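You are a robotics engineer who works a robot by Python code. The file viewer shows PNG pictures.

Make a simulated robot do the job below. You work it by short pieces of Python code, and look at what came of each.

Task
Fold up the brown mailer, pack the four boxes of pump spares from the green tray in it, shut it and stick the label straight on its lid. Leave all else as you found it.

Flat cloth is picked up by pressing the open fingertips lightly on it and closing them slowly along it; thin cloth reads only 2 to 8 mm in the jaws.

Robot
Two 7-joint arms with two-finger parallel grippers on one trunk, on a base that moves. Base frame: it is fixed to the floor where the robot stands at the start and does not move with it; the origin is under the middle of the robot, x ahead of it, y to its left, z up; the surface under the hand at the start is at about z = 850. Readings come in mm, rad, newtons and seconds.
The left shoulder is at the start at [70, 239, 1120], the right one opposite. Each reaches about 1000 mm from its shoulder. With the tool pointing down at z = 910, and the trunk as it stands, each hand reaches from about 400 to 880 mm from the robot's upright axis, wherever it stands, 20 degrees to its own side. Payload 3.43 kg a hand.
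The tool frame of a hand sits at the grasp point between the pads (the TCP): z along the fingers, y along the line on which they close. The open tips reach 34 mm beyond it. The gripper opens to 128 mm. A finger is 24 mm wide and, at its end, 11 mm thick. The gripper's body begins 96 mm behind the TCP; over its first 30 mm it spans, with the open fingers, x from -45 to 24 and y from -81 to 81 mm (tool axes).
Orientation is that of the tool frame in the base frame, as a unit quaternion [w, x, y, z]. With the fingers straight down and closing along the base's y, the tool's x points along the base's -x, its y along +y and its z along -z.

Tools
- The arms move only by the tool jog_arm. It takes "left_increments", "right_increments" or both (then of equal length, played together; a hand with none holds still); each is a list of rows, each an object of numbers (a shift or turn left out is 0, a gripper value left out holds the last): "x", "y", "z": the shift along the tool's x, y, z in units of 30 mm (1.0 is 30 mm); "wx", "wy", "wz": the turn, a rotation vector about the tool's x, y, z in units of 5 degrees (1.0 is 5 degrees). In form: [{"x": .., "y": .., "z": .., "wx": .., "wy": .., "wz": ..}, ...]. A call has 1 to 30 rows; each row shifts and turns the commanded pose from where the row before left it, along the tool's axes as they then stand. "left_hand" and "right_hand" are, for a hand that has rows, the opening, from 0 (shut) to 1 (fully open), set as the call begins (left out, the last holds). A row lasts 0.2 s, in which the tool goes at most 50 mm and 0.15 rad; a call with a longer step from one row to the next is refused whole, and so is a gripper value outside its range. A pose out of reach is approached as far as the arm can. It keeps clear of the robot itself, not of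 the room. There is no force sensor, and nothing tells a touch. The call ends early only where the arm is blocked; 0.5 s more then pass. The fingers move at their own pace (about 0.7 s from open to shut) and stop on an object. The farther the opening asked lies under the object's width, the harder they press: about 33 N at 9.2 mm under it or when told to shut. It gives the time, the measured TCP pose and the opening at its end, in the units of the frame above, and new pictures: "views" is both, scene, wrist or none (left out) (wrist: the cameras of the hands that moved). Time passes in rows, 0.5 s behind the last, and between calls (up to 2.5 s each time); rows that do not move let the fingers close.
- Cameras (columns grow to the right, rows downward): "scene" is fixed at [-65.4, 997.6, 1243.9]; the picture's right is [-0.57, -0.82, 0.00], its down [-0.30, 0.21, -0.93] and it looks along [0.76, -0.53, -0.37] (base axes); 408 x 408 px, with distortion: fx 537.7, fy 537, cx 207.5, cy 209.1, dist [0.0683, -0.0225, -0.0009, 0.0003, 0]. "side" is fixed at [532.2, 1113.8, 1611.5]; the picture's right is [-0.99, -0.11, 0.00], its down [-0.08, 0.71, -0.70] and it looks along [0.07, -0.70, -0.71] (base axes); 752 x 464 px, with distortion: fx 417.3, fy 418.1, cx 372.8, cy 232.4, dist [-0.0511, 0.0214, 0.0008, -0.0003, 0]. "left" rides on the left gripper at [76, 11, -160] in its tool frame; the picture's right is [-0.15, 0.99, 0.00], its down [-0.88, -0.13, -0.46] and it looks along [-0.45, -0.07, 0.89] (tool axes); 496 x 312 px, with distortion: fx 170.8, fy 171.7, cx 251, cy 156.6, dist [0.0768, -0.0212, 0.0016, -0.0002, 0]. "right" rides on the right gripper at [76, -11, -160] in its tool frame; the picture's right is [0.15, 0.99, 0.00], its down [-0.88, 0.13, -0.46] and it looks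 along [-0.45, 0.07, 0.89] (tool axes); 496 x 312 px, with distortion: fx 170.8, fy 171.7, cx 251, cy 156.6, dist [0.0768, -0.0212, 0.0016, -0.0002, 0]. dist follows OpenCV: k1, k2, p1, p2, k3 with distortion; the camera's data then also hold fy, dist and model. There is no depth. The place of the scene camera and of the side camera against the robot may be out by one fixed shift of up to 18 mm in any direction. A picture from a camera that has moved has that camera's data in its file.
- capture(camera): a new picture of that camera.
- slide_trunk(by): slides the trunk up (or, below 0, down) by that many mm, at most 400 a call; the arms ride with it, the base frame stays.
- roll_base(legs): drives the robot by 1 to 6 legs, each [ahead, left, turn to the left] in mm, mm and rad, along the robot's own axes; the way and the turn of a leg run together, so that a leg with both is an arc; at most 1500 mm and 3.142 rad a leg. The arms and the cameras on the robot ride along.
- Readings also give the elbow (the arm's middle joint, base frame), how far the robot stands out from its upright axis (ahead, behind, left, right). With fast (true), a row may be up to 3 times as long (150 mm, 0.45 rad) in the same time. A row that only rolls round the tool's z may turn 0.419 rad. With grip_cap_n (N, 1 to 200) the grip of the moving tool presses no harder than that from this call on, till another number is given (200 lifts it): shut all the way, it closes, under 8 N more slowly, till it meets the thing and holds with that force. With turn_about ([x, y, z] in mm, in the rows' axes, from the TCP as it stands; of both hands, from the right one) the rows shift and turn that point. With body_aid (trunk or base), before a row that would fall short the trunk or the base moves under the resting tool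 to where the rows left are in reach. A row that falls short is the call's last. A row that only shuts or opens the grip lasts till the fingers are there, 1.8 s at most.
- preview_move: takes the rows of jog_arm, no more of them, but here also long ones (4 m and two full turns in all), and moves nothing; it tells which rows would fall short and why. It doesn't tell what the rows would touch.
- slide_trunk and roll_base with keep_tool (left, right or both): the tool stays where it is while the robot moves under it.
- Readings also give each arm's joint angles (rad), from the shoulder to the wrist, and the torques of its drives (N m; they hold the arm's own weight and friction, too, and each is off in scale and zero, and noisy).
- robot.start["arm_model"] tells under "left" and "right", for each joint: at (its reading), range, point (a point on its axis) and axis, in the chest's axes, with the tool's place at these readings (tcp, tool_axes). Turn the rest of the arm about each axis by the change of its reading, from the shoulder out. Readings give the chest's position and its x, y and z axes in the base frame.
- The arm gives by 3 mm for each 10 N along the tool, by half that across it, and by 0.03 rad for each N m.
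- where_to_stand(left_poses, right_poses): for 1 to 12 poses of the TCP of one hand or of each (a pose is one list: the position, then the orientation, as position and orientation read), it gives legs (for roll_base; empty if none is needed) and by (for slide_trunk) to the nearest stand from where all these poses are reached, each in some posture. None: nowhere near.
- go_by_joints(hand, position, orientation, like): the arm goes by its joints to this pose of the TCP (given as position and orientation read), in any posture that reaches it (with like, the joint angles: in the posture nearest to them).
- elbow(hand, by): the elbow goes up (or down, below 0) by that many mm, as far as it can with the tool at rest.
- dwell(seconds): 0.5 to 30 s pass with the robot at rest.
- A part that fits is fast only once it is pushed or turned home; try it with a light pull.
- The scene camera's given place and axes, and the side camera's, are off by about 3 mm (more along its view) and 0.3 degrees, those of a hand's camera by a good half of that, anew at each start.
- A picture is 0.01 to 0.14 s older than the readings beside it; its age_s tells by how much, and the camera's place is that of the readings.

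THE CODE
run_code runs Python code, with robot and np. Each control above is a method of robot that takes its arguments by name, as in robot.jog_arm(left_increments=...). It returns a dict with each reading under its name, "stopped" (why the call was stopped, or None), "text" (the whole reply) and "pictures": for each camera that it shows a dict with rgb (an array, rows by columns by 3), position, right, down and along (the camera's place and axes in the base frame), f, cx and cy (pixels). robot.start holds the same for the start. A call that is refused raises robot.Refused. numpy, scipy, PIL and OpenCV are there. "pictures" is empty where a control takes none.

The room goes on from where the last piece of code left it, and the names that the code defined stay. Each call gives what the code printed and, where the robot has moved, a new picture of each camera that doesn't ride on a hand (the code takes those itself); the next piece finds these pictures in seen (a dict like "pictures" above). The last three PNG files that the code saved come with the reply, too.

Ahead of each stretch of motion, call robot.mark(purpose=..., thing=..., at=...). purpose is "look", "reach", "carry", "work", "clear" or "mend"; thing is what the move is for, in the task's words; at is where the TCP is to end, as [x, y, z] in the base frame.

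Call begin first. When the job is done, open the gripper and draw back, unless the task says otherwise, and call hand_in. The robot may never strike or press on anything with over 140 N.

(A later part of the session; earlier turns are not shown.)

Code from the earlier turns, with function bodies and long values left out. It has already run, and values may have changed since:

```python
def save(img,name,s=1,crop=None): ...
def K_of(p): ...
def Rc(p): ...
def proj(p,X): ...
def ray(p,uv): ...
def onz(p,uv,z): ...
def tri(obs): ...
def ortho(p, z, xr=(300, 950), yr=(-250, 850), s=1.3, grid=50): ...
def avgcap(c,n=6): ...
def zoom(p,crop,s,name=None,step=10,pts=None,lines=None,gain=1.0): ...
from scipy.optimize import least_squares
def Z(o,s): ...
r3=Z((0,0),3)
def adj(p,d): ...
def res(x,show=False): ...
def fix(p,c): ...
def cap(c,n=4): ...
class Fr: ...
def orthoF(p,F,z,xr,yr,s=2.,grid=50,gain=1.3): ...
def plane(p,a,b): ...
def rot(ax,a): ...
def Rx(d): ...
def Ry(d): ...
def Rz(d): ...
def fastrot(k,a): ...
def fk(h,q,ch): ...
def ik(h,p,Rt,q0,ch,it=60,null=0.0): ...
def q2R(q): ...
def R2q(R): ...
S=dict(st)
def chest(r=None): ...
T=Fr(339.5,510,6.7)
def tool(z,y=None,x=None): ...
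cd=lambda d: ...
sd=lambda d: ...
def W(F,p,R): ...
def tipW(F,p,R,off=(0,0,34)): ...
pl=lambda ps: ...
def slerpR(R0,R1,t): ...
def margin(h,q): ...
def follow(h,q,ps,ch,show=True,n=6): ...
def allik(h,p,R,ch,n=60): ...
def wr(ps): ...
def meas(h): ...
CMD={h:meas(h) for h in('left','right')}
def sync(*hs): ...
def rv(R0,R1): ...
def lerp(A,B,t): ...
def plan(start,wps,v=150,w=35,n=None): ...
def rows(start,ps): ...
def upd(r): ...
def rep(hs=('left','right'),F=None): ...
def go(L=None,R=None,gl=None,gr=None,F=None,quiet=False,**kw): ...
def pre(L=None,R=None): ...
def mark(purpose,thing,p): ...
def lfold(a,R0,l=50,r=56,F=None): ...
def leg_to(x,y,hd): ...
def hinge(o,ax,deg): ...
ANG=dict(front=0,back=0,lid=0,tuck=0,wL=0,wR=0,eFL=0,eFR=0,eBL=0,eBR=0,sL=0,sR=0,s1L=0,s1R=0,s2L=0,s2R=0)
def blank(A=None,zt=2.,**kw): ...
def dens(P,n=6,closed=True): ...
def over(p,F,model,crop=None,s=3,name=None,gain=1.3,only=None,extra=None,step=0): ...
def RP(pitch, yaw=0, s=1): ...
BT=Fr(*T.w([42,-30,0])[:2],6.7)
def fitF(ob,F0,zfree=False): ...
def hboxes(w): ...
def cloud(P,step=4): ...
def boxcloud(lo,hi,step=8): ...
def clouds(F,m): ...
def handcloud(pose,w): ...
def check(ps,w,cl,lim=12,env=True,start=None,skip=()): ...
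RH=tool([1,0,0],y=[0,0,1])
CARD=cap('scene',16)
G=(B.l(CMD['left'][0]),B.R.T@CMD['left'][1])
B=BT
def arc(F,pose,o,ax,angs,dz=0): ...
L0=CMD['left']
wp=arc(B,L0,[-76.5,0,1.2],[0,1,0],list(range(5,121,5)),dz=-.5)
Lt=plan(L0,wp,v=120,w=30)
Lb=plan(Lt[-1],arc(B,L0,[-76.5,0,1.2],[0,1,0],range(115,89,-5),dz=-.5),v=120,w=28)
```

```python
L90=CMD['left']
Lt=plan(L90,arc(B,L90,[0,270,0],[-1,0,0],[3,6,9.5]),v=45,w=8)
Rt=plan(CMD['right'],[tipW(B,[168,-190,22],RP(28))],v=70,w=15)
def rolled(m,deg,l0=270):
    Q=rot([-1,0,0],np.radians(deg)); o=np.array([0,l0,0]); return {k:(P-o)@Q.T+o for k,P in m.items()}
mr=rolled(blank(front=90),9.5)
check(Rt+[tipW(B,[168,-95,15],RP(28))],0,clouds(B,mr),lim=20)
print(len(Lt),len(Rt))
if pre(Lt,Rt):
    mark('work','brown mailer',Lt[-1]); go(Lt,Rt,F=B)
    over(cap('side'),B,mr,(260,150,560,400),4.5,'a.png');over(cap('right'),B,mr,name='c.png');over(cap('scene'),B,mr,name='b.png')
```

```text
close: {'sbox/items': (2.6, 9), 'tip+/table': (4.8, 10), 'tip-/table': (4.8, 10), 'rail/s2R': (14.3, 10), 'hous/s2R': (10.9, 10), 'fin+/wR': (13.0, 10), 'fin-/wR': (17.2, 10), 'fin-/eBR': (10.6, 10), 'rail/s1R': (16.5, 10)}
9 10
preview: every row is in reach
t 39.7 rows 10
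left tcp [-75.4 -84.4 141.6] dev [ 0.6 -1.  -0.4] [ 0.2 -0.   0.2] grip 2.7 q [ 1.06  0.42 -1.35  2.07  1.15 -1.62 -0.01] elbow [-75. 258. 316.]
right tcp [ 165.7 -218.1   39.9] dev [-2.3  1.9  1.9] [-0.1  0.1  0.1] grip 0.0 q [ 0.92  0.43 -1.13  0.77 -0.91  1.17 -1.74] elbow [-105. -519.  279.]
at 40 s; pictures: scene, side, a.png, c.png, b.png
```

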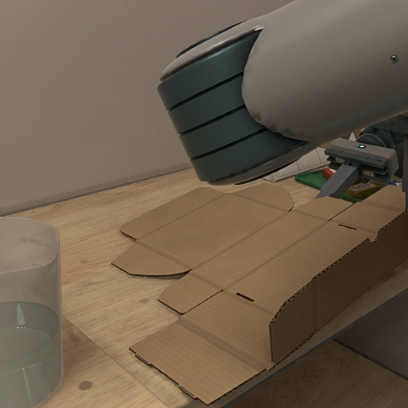

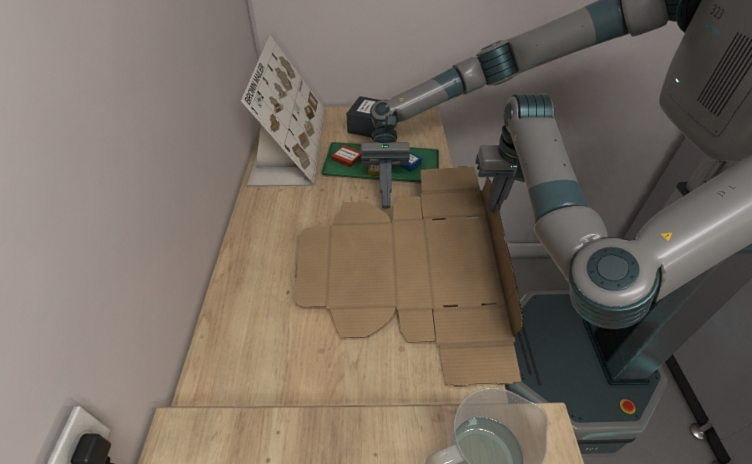

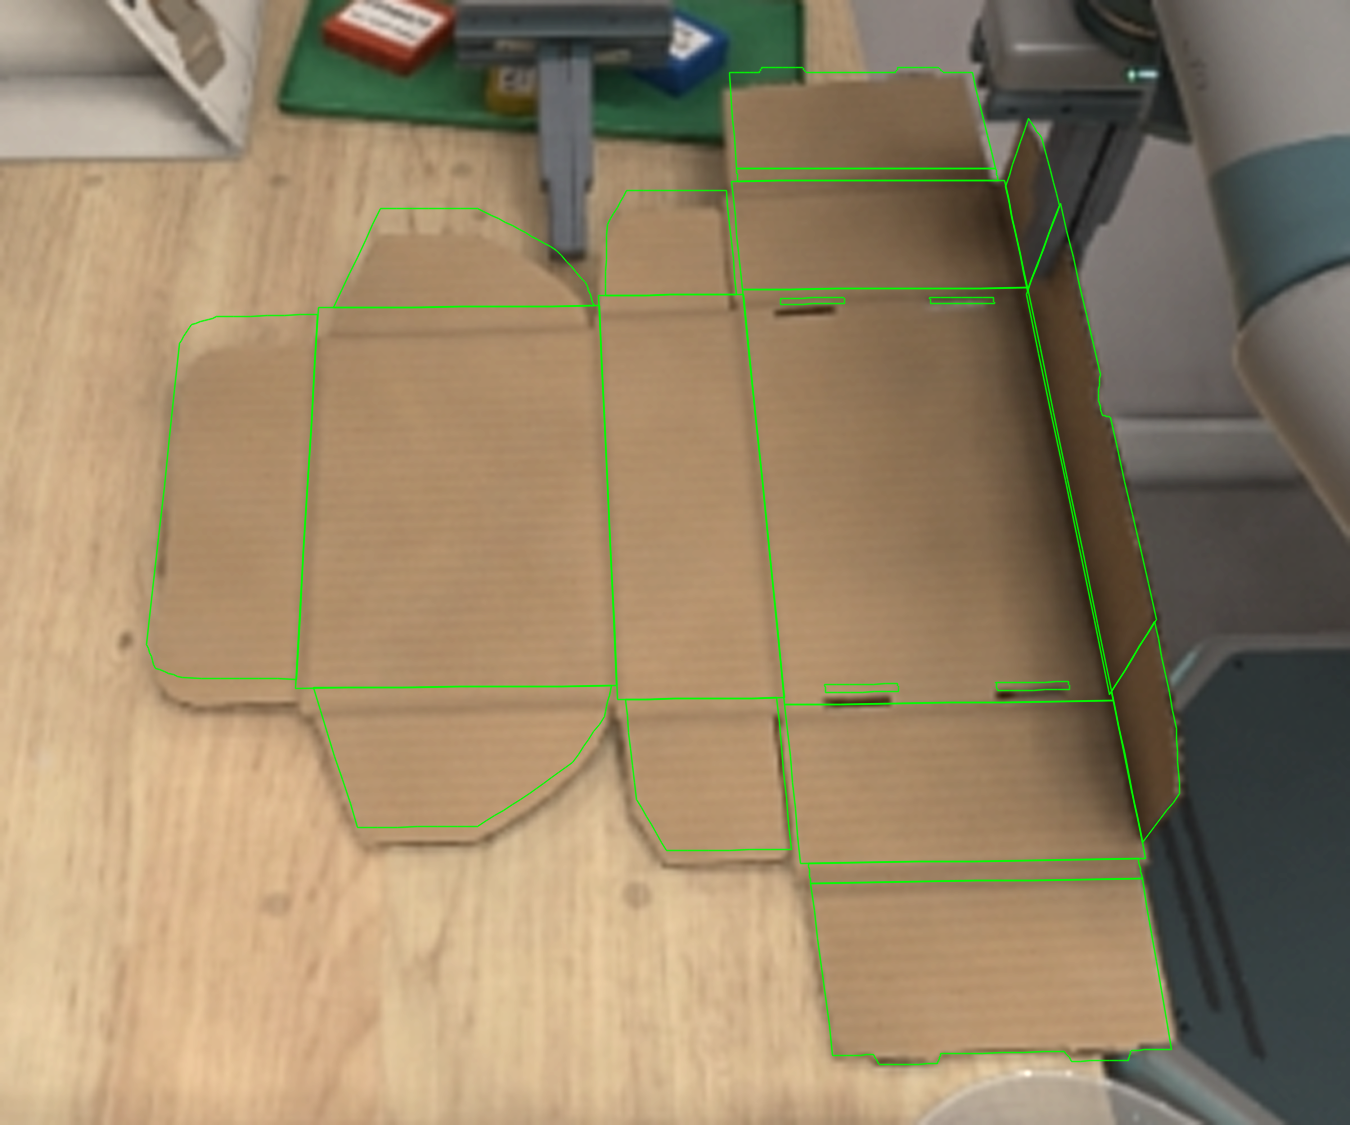

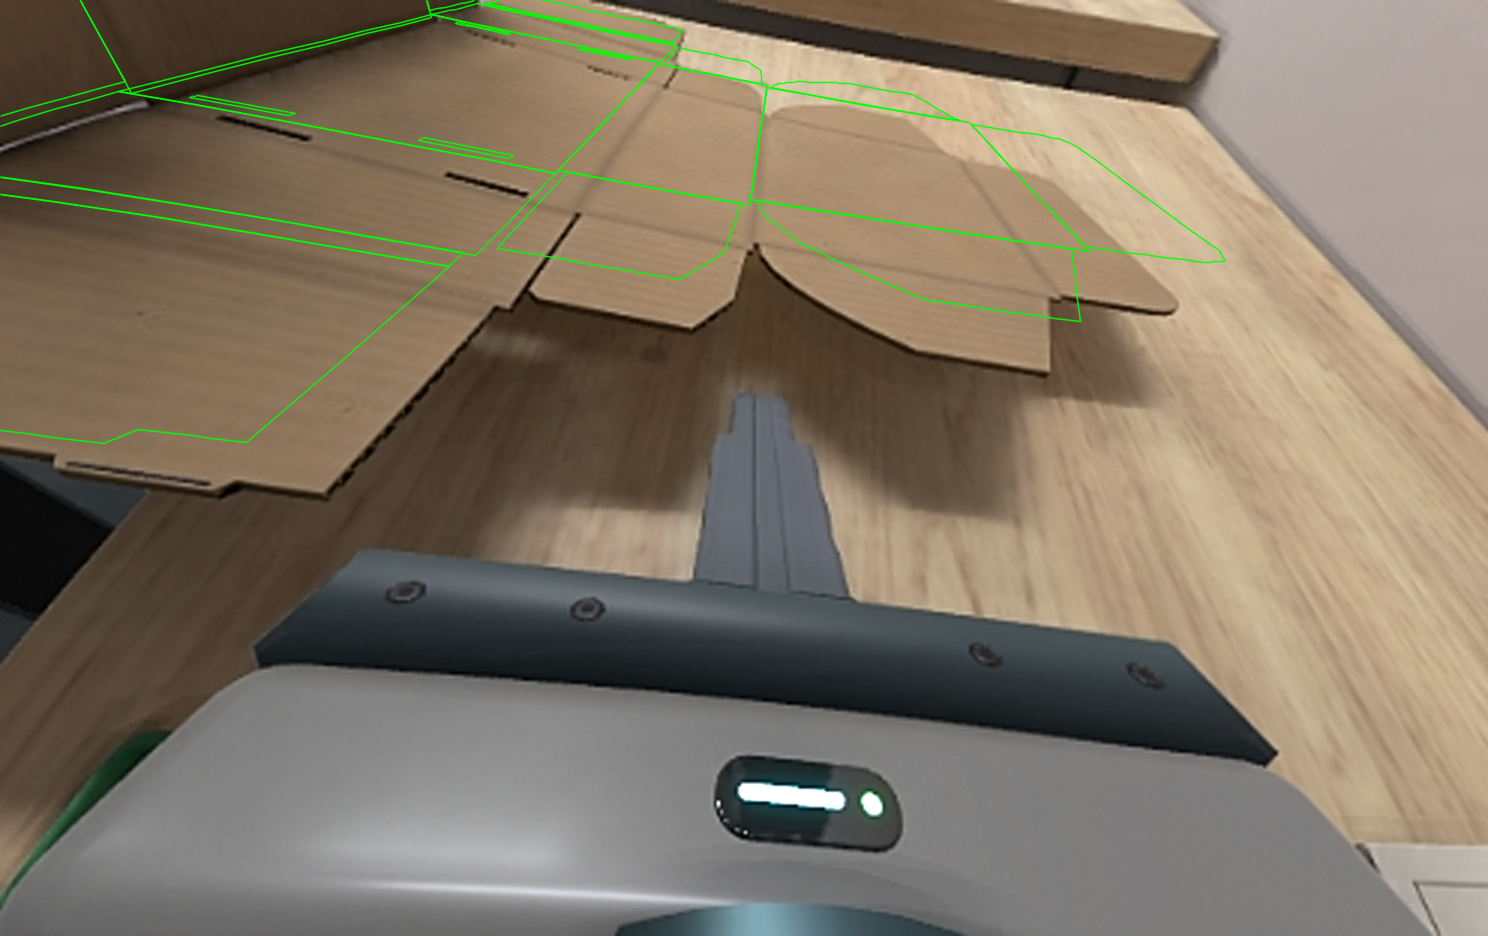

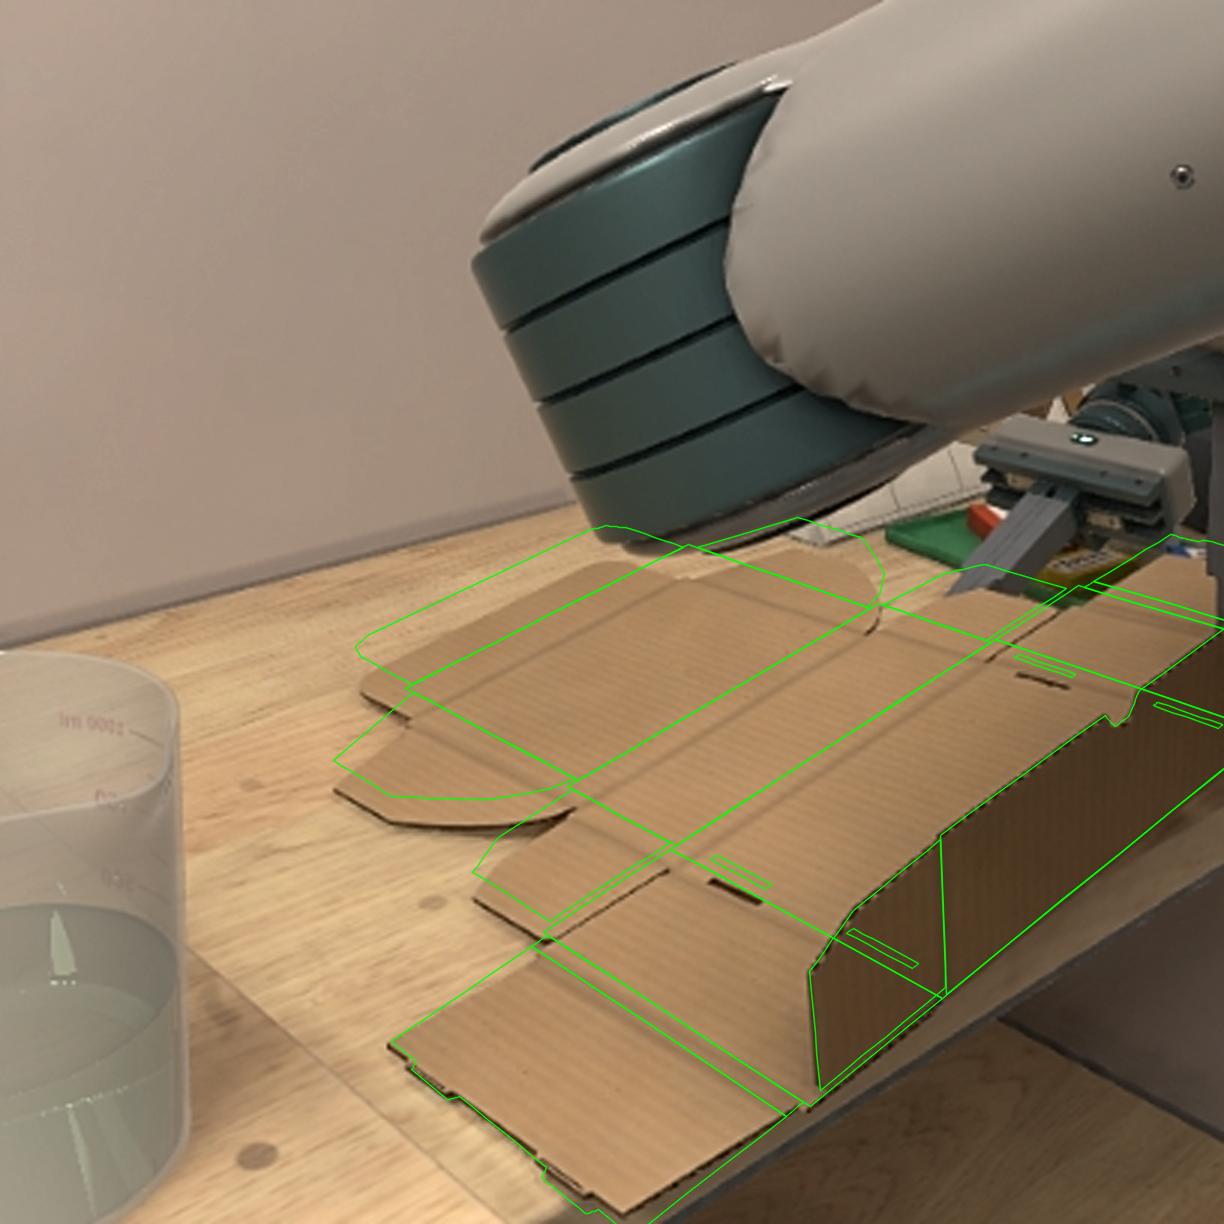

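```python
Rt=plan(CMD['right'],[tipW(B,[169,-92,14],RP(27))],v=80,w=15)
Lt=[CMD['left']]*(len(Rt)-1)+plan(CMD['left'],arc(B,L90,[0,270,0],[-1,0,0],[6,3,0],dz=-.7),v=45,w=8)
if pre(Lt,Rt):
    mark('reach','back wall of the brown mailer',Rt[-1]); go(Lt,Rt,F=B)
    m=blank(front=90)
    over(cap('side'),B,m,(260,150,560,400),4.5,'a.png');over(cap('right'),B,m,name='c.png');over(cap('scene'),B,m,name='b.png')
```

```text
preview: every row is in reach
t 43.3 rows 16
left tcp [ -76.9 -102.5   83.4] dev [-0.9 -0.5  2.4] [-0.7 -0.2  0.8] grip 2.7 q [ 1.04  0.3  -1.48  1.92  1.06 -1.66  0.02] elbow [-68. 208. 303.]
right tcp [ 166.3 -121.2   29.1] dev [-2.7  1.1 -0.3] [ 0.2 -0.1 -0.1] grip 0.0 q [ 0.91  0.3  -1.15  0.76 -0.95  1.06 -1.7 ] elbow [ -96. -464.  263.]
at 43 s; pictures: scene, side, a.png, c.png, b.png
```

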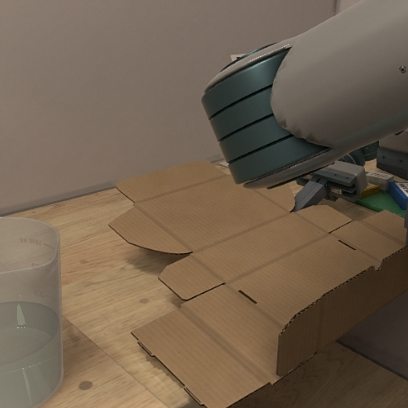

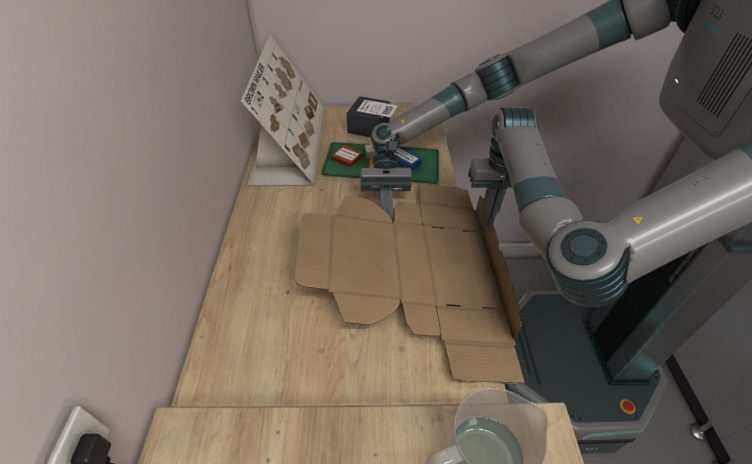

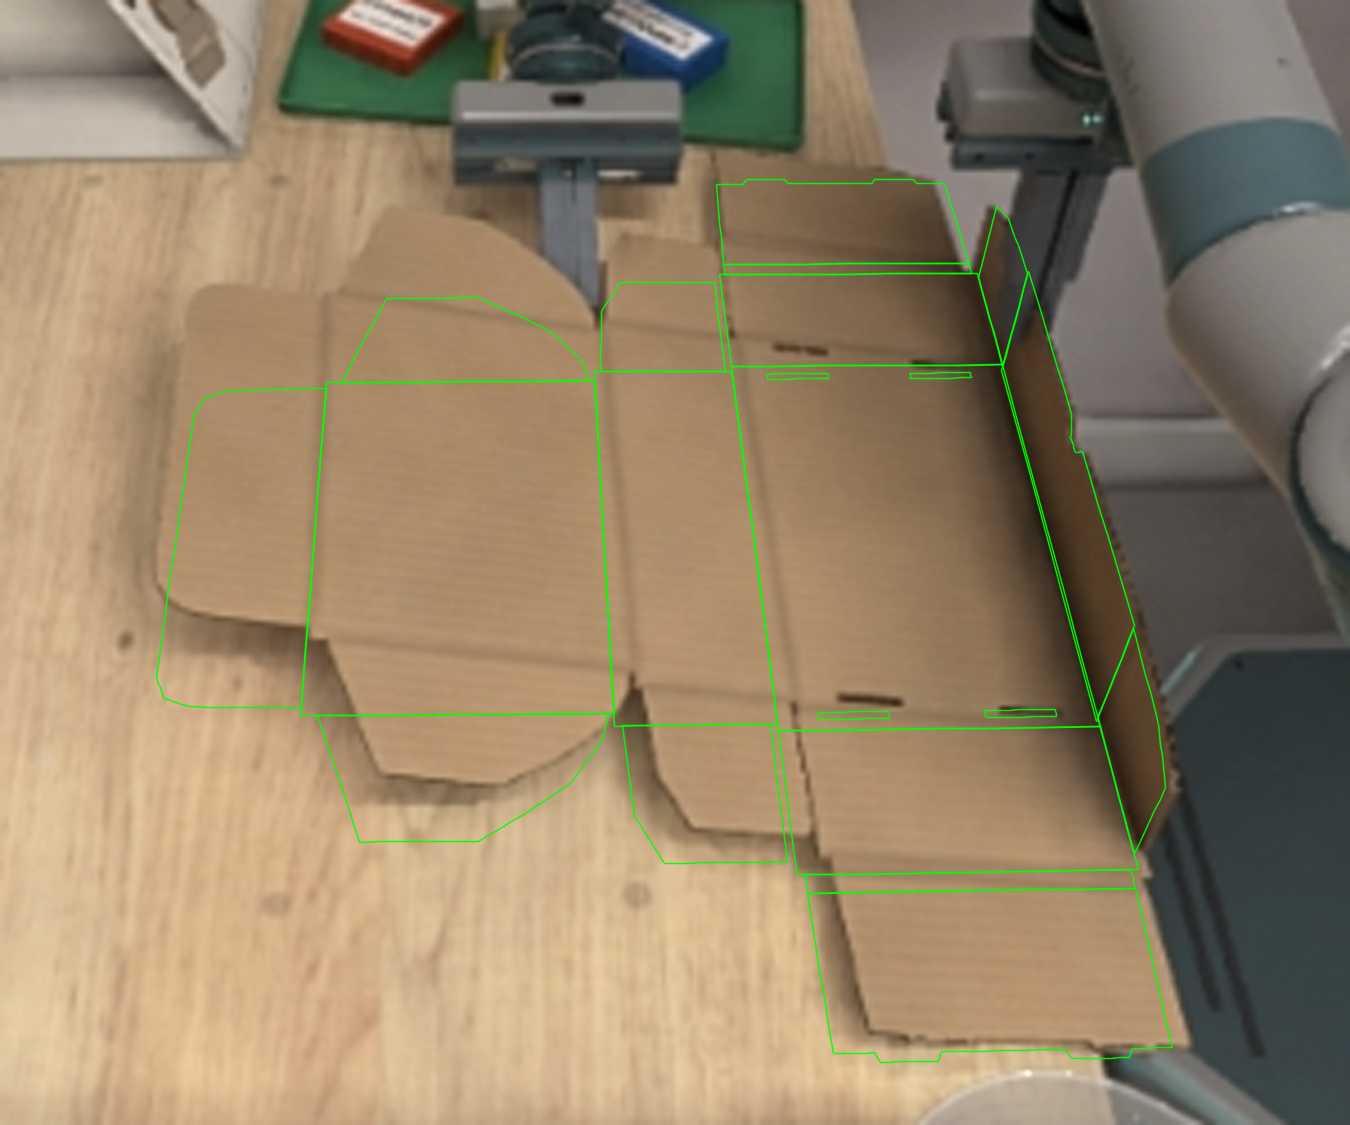

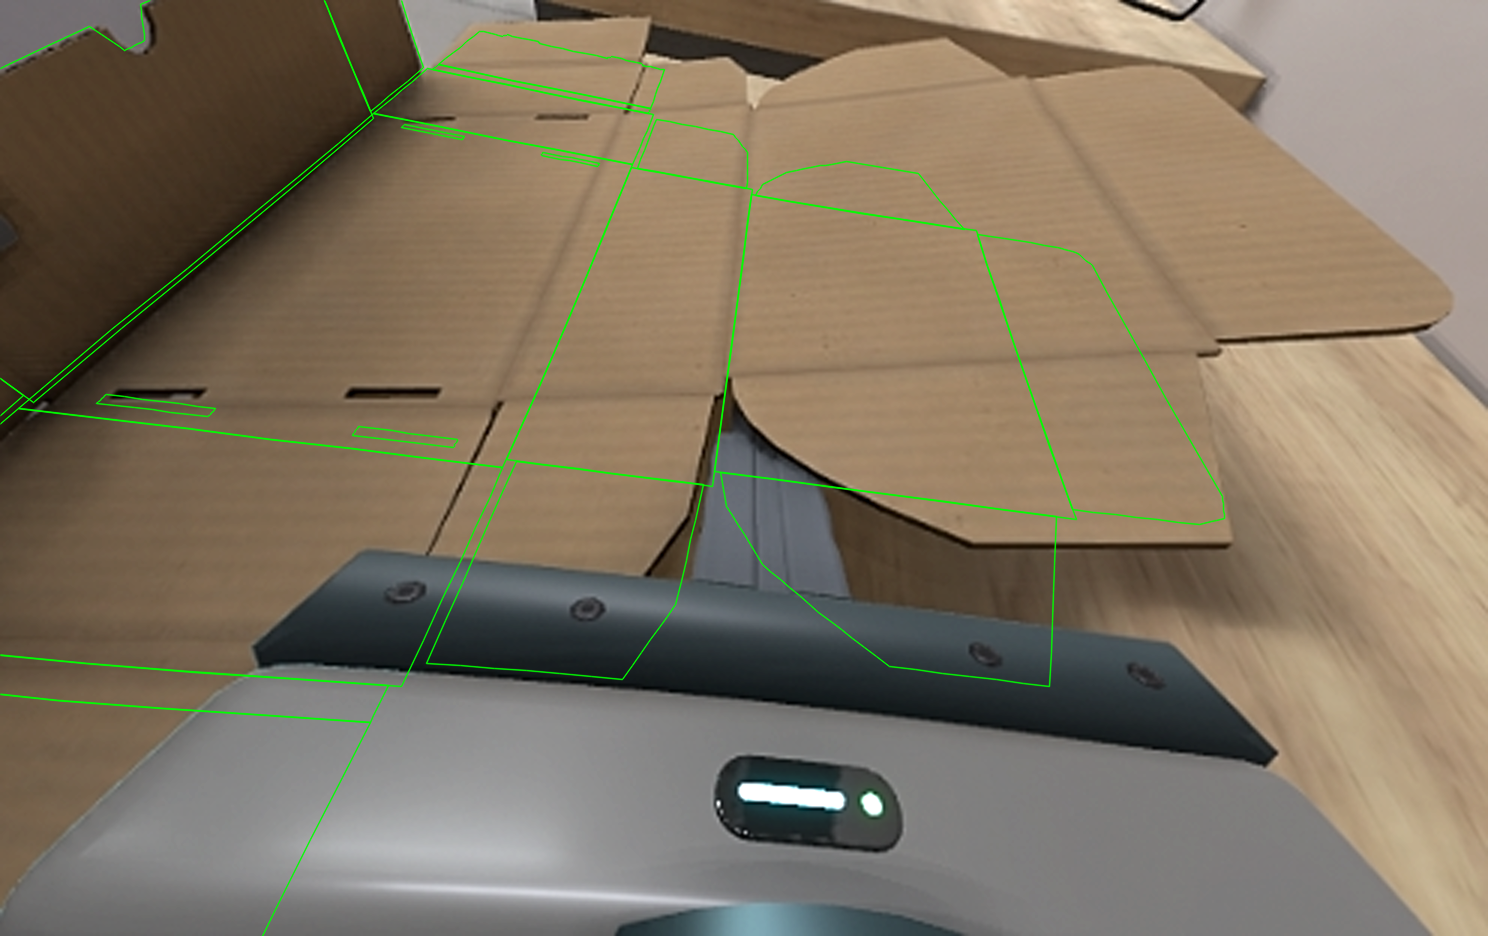

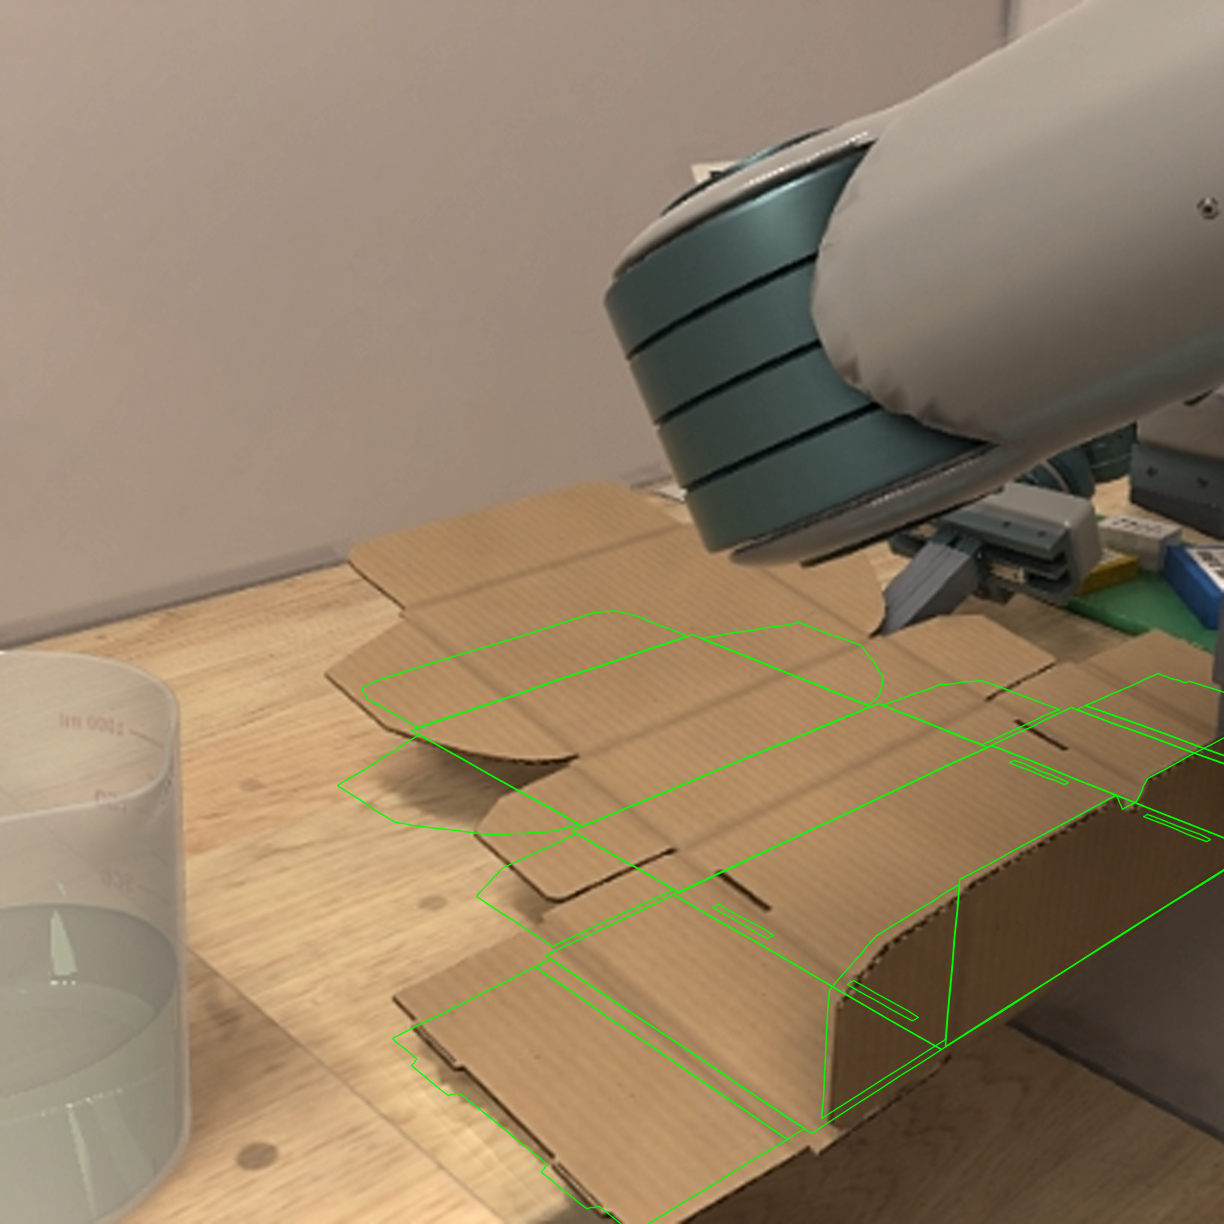

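```python
RHOLD=Ry(65)@RH
hov=tipW(B,[3,30,24],RHOLD,(0,64,34))
Lt=[CMD['left']]*2+plan(CMD['left'],[hov],v=110,w=25)
def pitched(m,deg,b0=-42):
    Q=rot([0,-1,0],np.radians(deg)); o=np.array([b0,0,0]); return {k:(P-o)@Q.T+o for k,P in m.items()}
check(Lt[2:],128,clouds(B,pitched(blank(front=85),10)),lim=20)
if pre(Lt):
    mark('reach','base of the brown mailer',Lt[-1]); go(Lt,gl=1,F=B)
    m=pitched(blank(front=90),10)
    over(cap('side'),B,m,(260,150,560,400),4.5,'a.png');over(cap('right'),B,m,name='c.png');over(cap('left'),B,m,name='b.png')
```

```text
close: {'tip+/base': (13.9, 7)}
preview: every row is in reach
t 46.4 rows 10
left tcp [-68.5  29.2  29.4] dev [ 0.9 -0.8  1.6] [0.  0.3 0. ] grip 128.2 q [ 0.92  0.62 -1.66  2.19  0.43 -1.54  0.07] elbow [-138.  333.  286.]
at 46 s; pictures: scene, side, a.png, c.png, b.png
```

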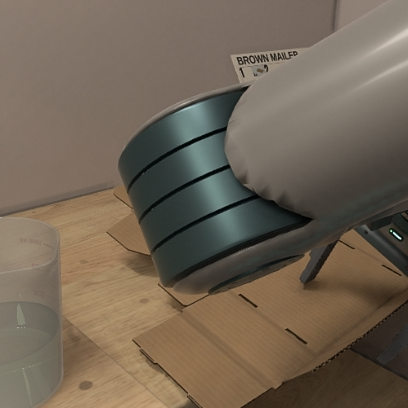

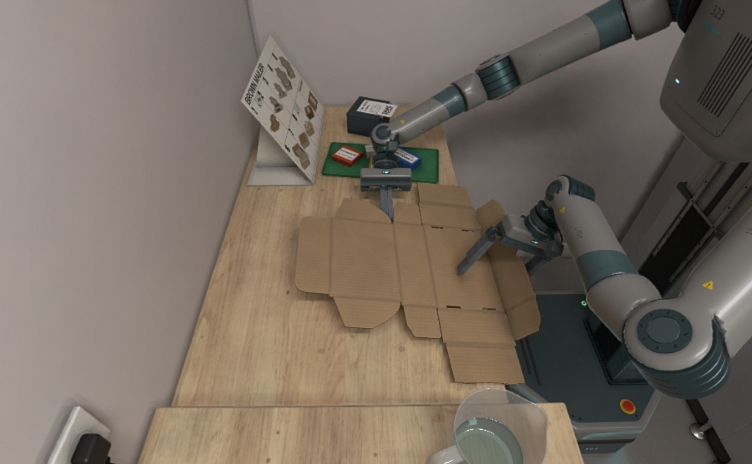

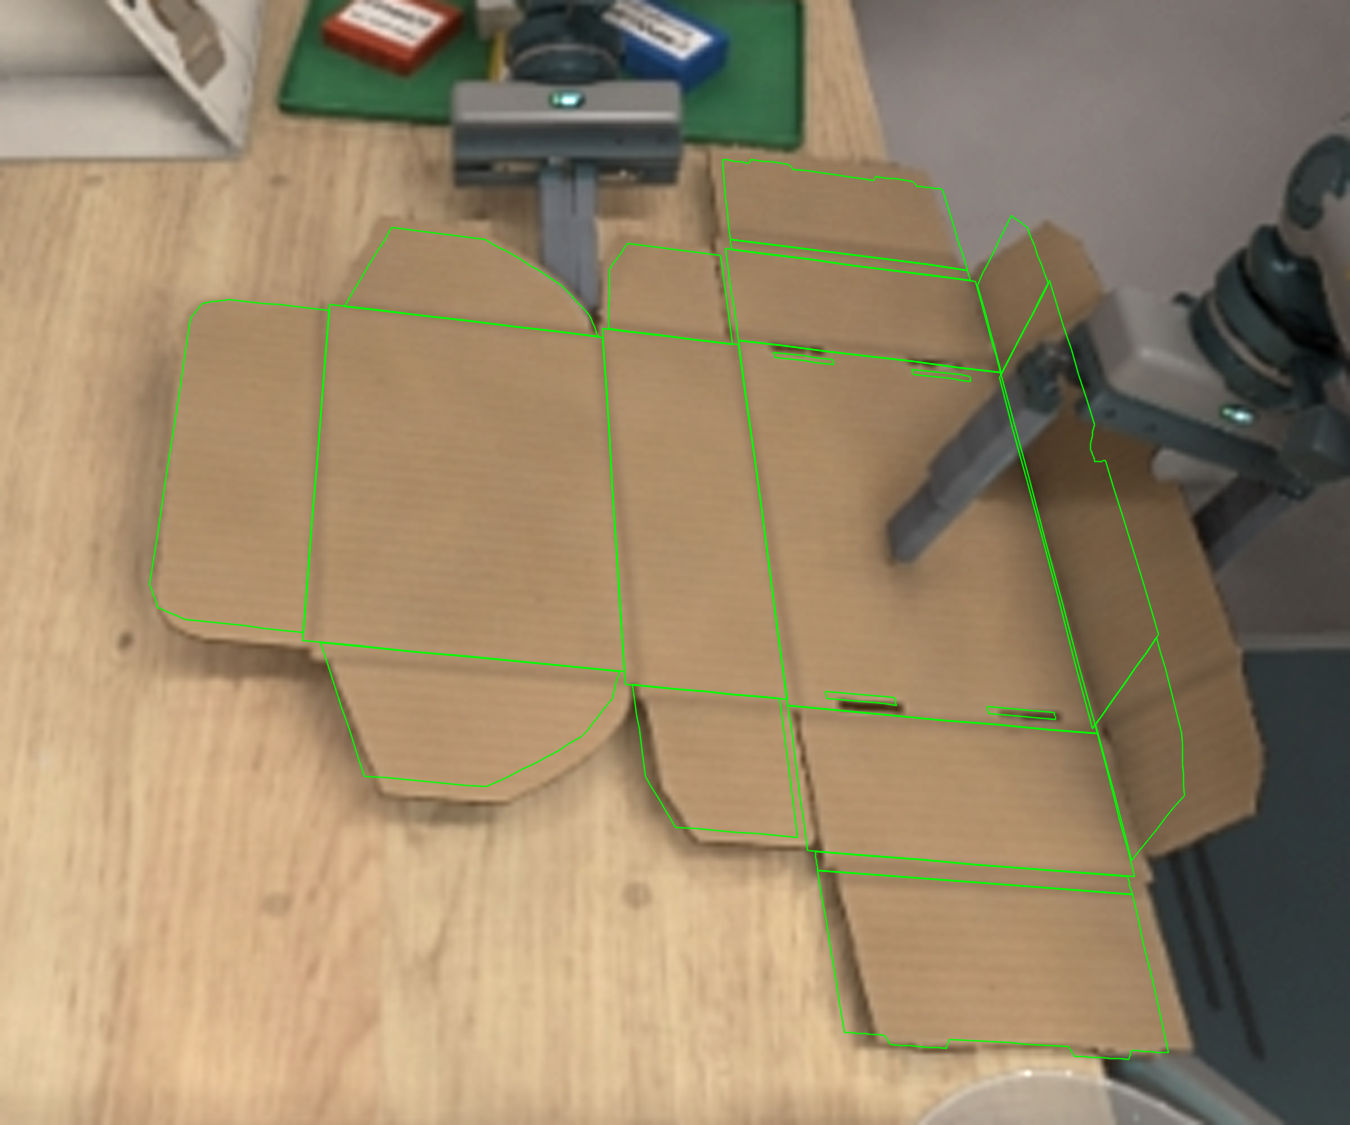

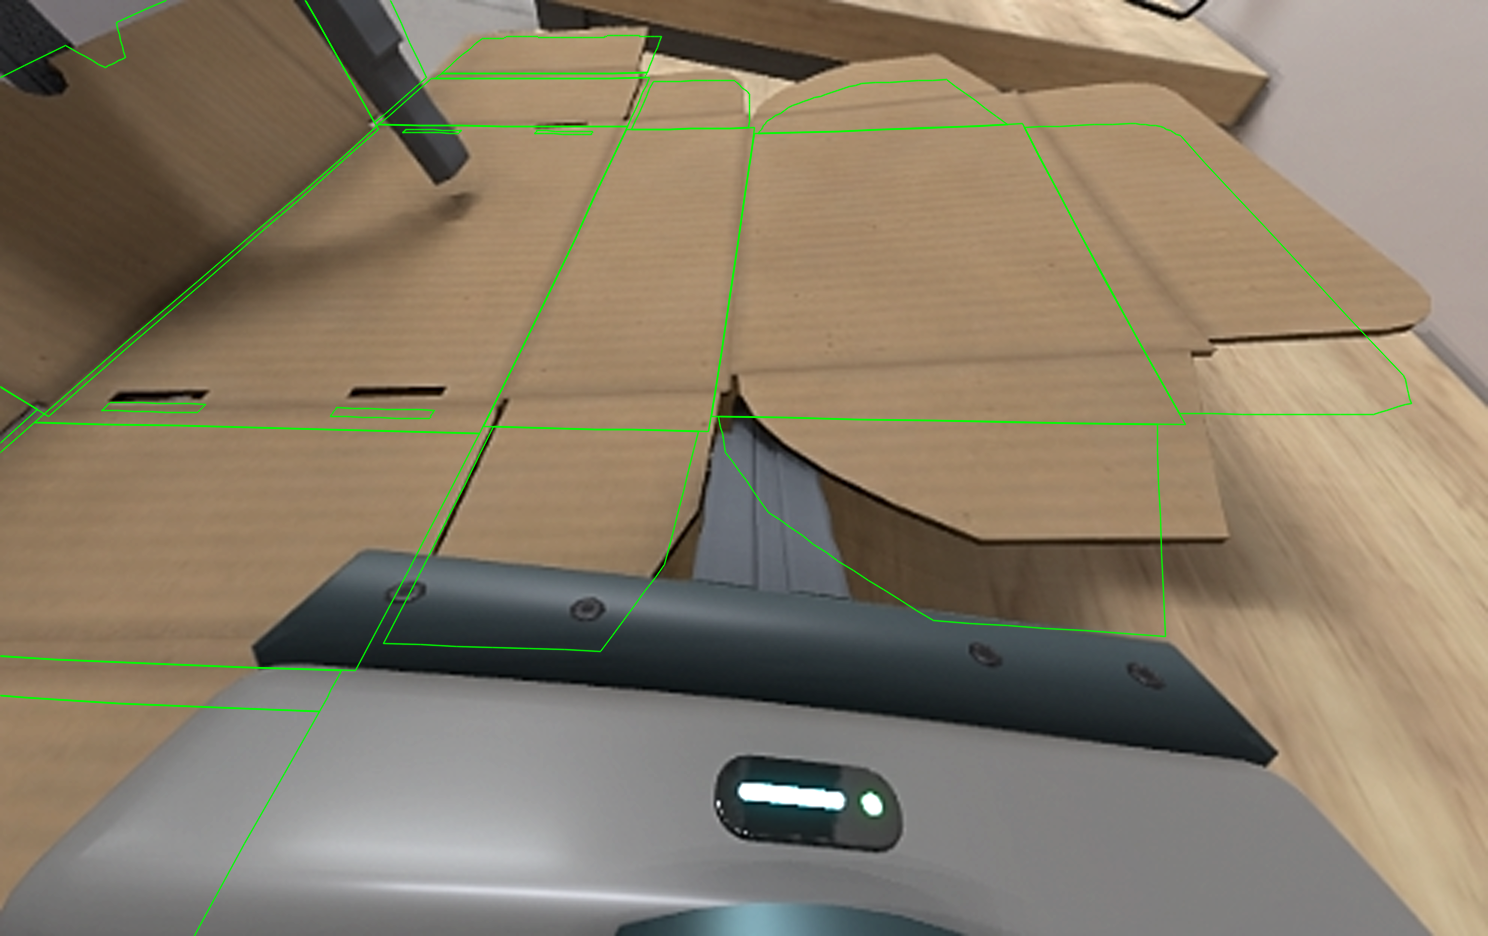

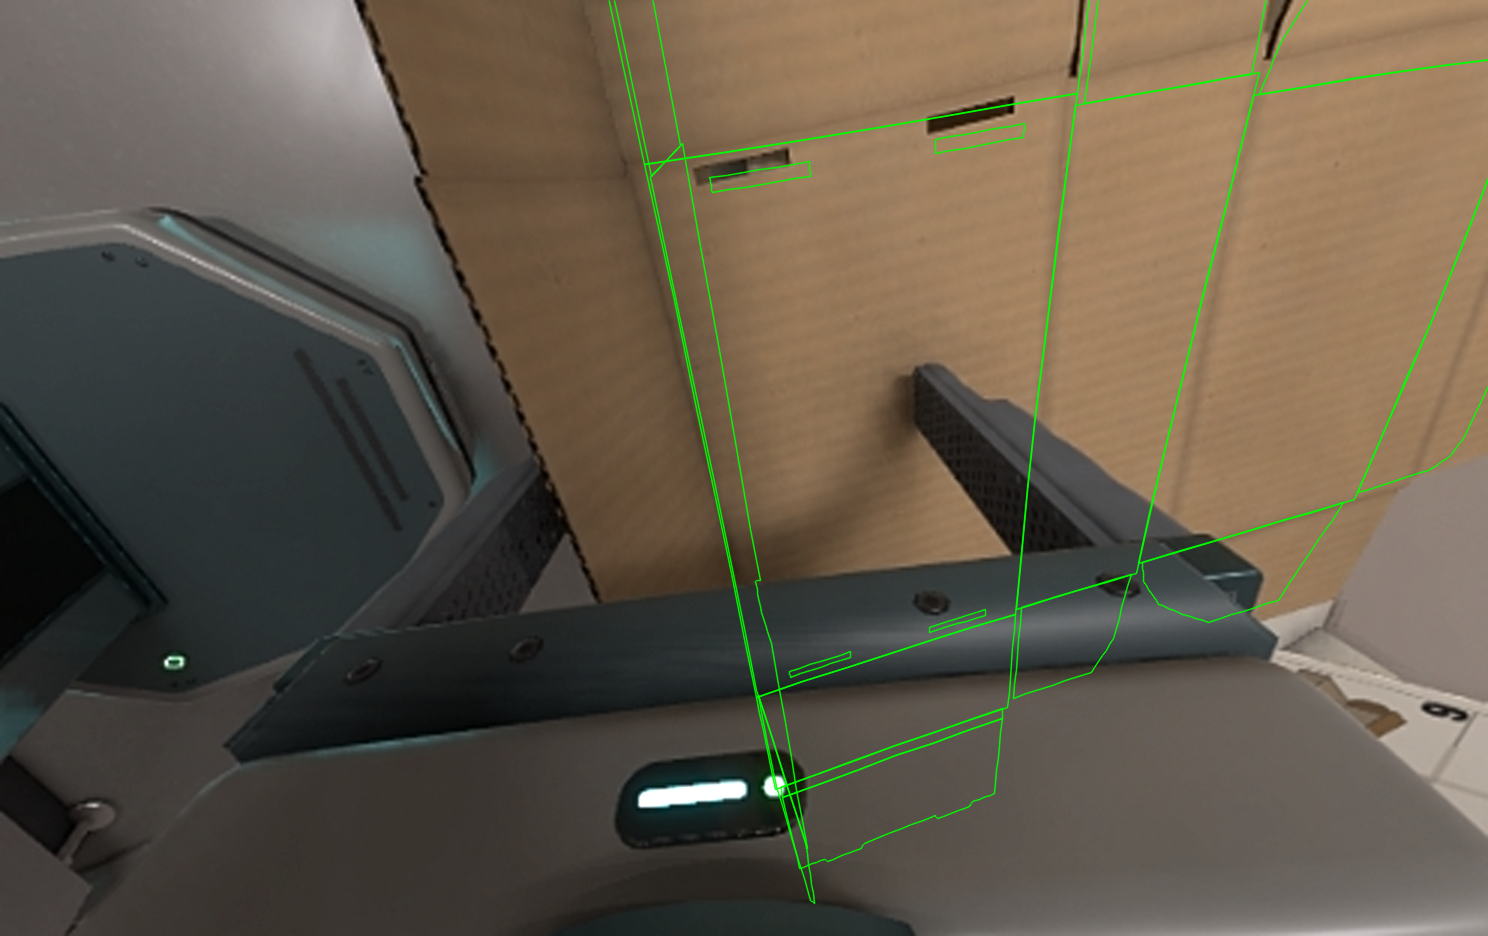

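```python
def mats(a):
    zh=1.5; M={'base':np.eye(4)}
    M['front']=hinge([-76.5,0,zh],[0,1,0],a['front']); M['back']=hinge([76.5,0,zh],[0,-1,0],a['back'])
    M['lid']=M['back']@hinge([153.5,0,zh],[0,-1,0],a['lid']); M['tuck']=M['lid']@hinge([302,0,zh],[0,-1,0],a['tuck'])
    for s,n in((1,'L'),(-1,'R')):
        M['w'+n]=M['lid']@hinge([0,s*109.5,zh],[s,0,0],a['w'+n]); M['eB'+n]=M['back']@hinge([0,s*116.5,zh],[s,0,0],a['eB'+n]); M['eF'+n]=M['front']@hinge([0,s*116.5,zh],[s,0,0],a['eF'+n])
        M['s'+n]=hinge([0,s*120,zh],[s,0,0],a['s'+n]); M['s1'+n]=M['s'+n]@hinge([0,s*195.5,zh],[s,0,0],a['s1'+n]); M['s2'+n]=M['s1'+n]@hinge([0,s*204.5,zh],[s,0,0],a['s2'+n])
    return M
FLAT={k:P[:,:2] for k,P in blank().items()}
def blank(A=None,zt=3.,**kw):
    a=dict(ANG); a.update(A or {}); a.update(kw); M=mats(a)
    return {k:(np.c_[P,np.full(len(P),zt),np.ones(len(P))]@M.get(k,M['base']).T)[:,:3] for k,P in FLAT.items()}
class F6(Fr):
    def __init__(s,x,y,deg,z=850.,pitch=0,roll=0):
        s.o=np.array([x,y,z],float); s.deg=deg; s.pitch=pitch; s.roll=roll; s.R=Rz(deg)@Ry(-pitch)@Rx(-roll)
    def __repr__(s): return 'F6(T %s, yaw %.2f, pitch %.2f, roll %.2f)'%(T.l(s.o).round(1),s.deg-6.7,s.pitch,s.roll)
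def fit(ob,F0,A0,free,pose='xyh',show=True):
    base=dict(x=F0.o[0],y=F0.o[1],h=F0.deg,z=F0.o[2],p=getattr(F0,'pitch',0),r=getattr(F0,'roll',0))
    def un(x):
        d=dict(base); d.update(zip(pose,x)); a=dict(ANG); a.update(A0); a.update(zip(free,x[len(pose):]))
        return F6(d['x'],d['y'],d['h'],d['z'],d['p'],d['r']),a
    x0=np.array([base[k] for k in pose]+[A0.get(k,0) for k in free],float)
    def f(x):
        F,a=un(x); M=mats(a)
        return np.r_[np.concatenate([proj(p,F.w((M[k]@[q[0],q[1],q[2] if len(q)>2 else 2.5,1])[:3]))[0]-uv for p,uv,k,q in ob]),(x-x0)*.003]
    s=least_squares(f,x0,loss='soft_l1'); F,a=un(s.x)
    if show: print(F,{k:round(float(a[k]),1) for k in free},'res',np.linalg.norm(s.fun[:2*len(ob)].reshape(-1,2),axis=1).round(1))
    return F,a
ps,pl_,pr=cap('side'),cap('left'),cap('right'); z=Z((260,150),4.5)
ob=[(ps,z(1148,857),'front',(-80,189)),(ps,z(1256,812),'front',(-135,189)),(ps,z(1241,650),'front',(-151,116.5)),(ps,z(1047,222),'front',(-135,-189)),
(ps,z(1192,1046),'base',(-71,278)),(ps,z(875,1040),'base',(71,278)),(ps,z(715,152),'base',(71,-278)),(ps,z(380,795),'lid',(271,177)),(ps,z(388,218),'lid',(271,-177)),(ps,z(700,843),'back',(135,189)),
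(pl_,r3(418,180),'front',(-152,116.5)),(pl_,r3(624,172),'base',(-76.5,118)),(pl_,r3(1075,75),'base',(78,118)),(pl_,r3(742,166),'base',(-40,112.5)),(pl_,r3(971,115),'base',(40,112.5)),
(pr,r3(503,402),'base',(78,-118)),(pr,r3(1227,540),'lid',(271,-177)),(pr,r3(980,542),'lid',(218,-177)),(pr,r3(397,394),'base',(40,-112.5)),(pr,r3(158,397),'base',(-40,-112.5))]
Fx,a=fit(ob,B,dict(front=55),['front','back','lid'],'xyhzpr')
over(ps,Fx,blank(a),(260,150,560,400),4.5,'a.png');
```

```text
F6(T [ 41.5 -26.2  10.3], yaw 2.54, pitch 9.94, roll 1.33) {'front': 54.2, 'back': 5.0, 'lid': -1.7} res [1.3 1.4 2.2 1.1 2.2 2.4 2.2 1.4 1.5 0.6 2.7 2.6 0.3 2.4 1.2 0.2 1.1 2.1
 0.9 1.4]
at 46 s; pictures: a.png
```

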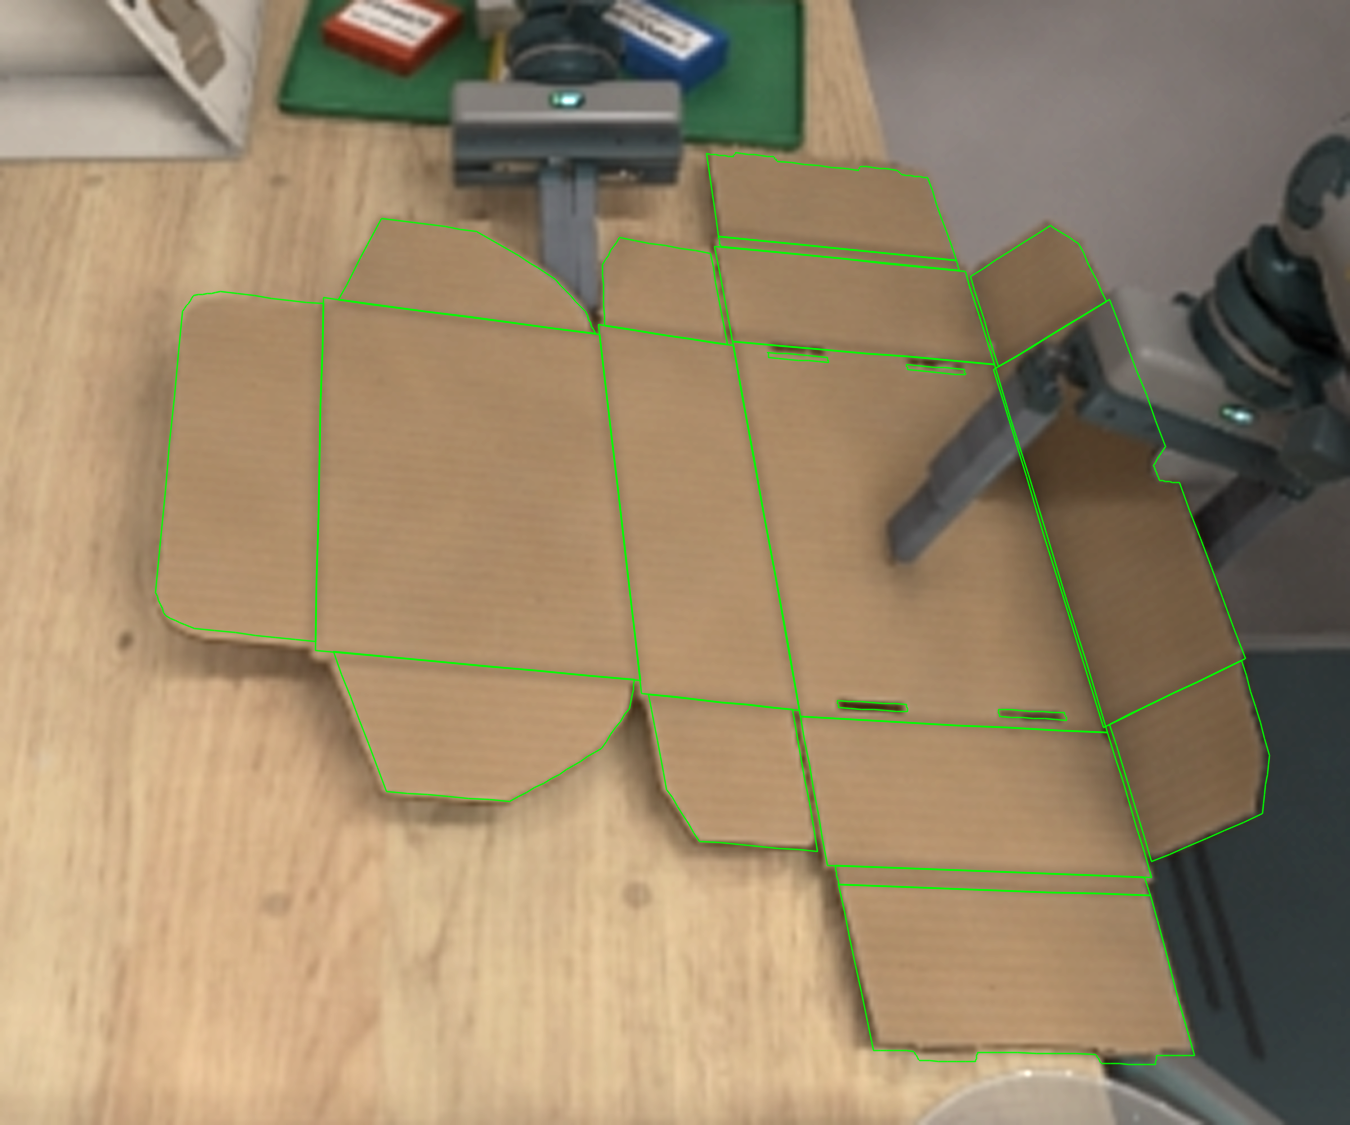

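```python
B=Fr(*T.w([42,-27,0])[:2],6.7+2.3)
Lt=plan(CMD['left'],[(tipW(B,[14,30,14],RHOLD,(0,64,34)),dict(v=40,r=4)),(tipW(B,[14,30,-7],RHOLD,(0,64,34)),dict(v=22))])
mark('work','base of the brown mailer',Lt[-1]); go(Lt,F=B)
def tipm(h,off=(0,0,34),F=None): p,R=meas(h); return (F or B).l(p+R@np.array(off,float)).round(1)
print(tipm('left',(0,64,34)),tipm('right'))
m=blank(front=54,back=22)
over(cap('side'),B,m,(260,150,560,400),4.5,'a.png');over(cap('right'),B,m,name='c.png');over(cap('left'),B,m,name='b.png');
```

```text
t 48.5 rows 8
left tcp [-59.   28.4   4.1] dev [-0.7 -1.6  7.3] [-0.2 -2.5  0.4] grip 128.2 q [ 0.89  0.6  -1.68  2.13  0.35 -1.51  0.12] elbow [-146.  330.  273.]
[13.4 28.9  3.5] [ 161.9 -100.    13.5]
at 49 s; pictures: scene, side, a.png, c.png, b.png
```

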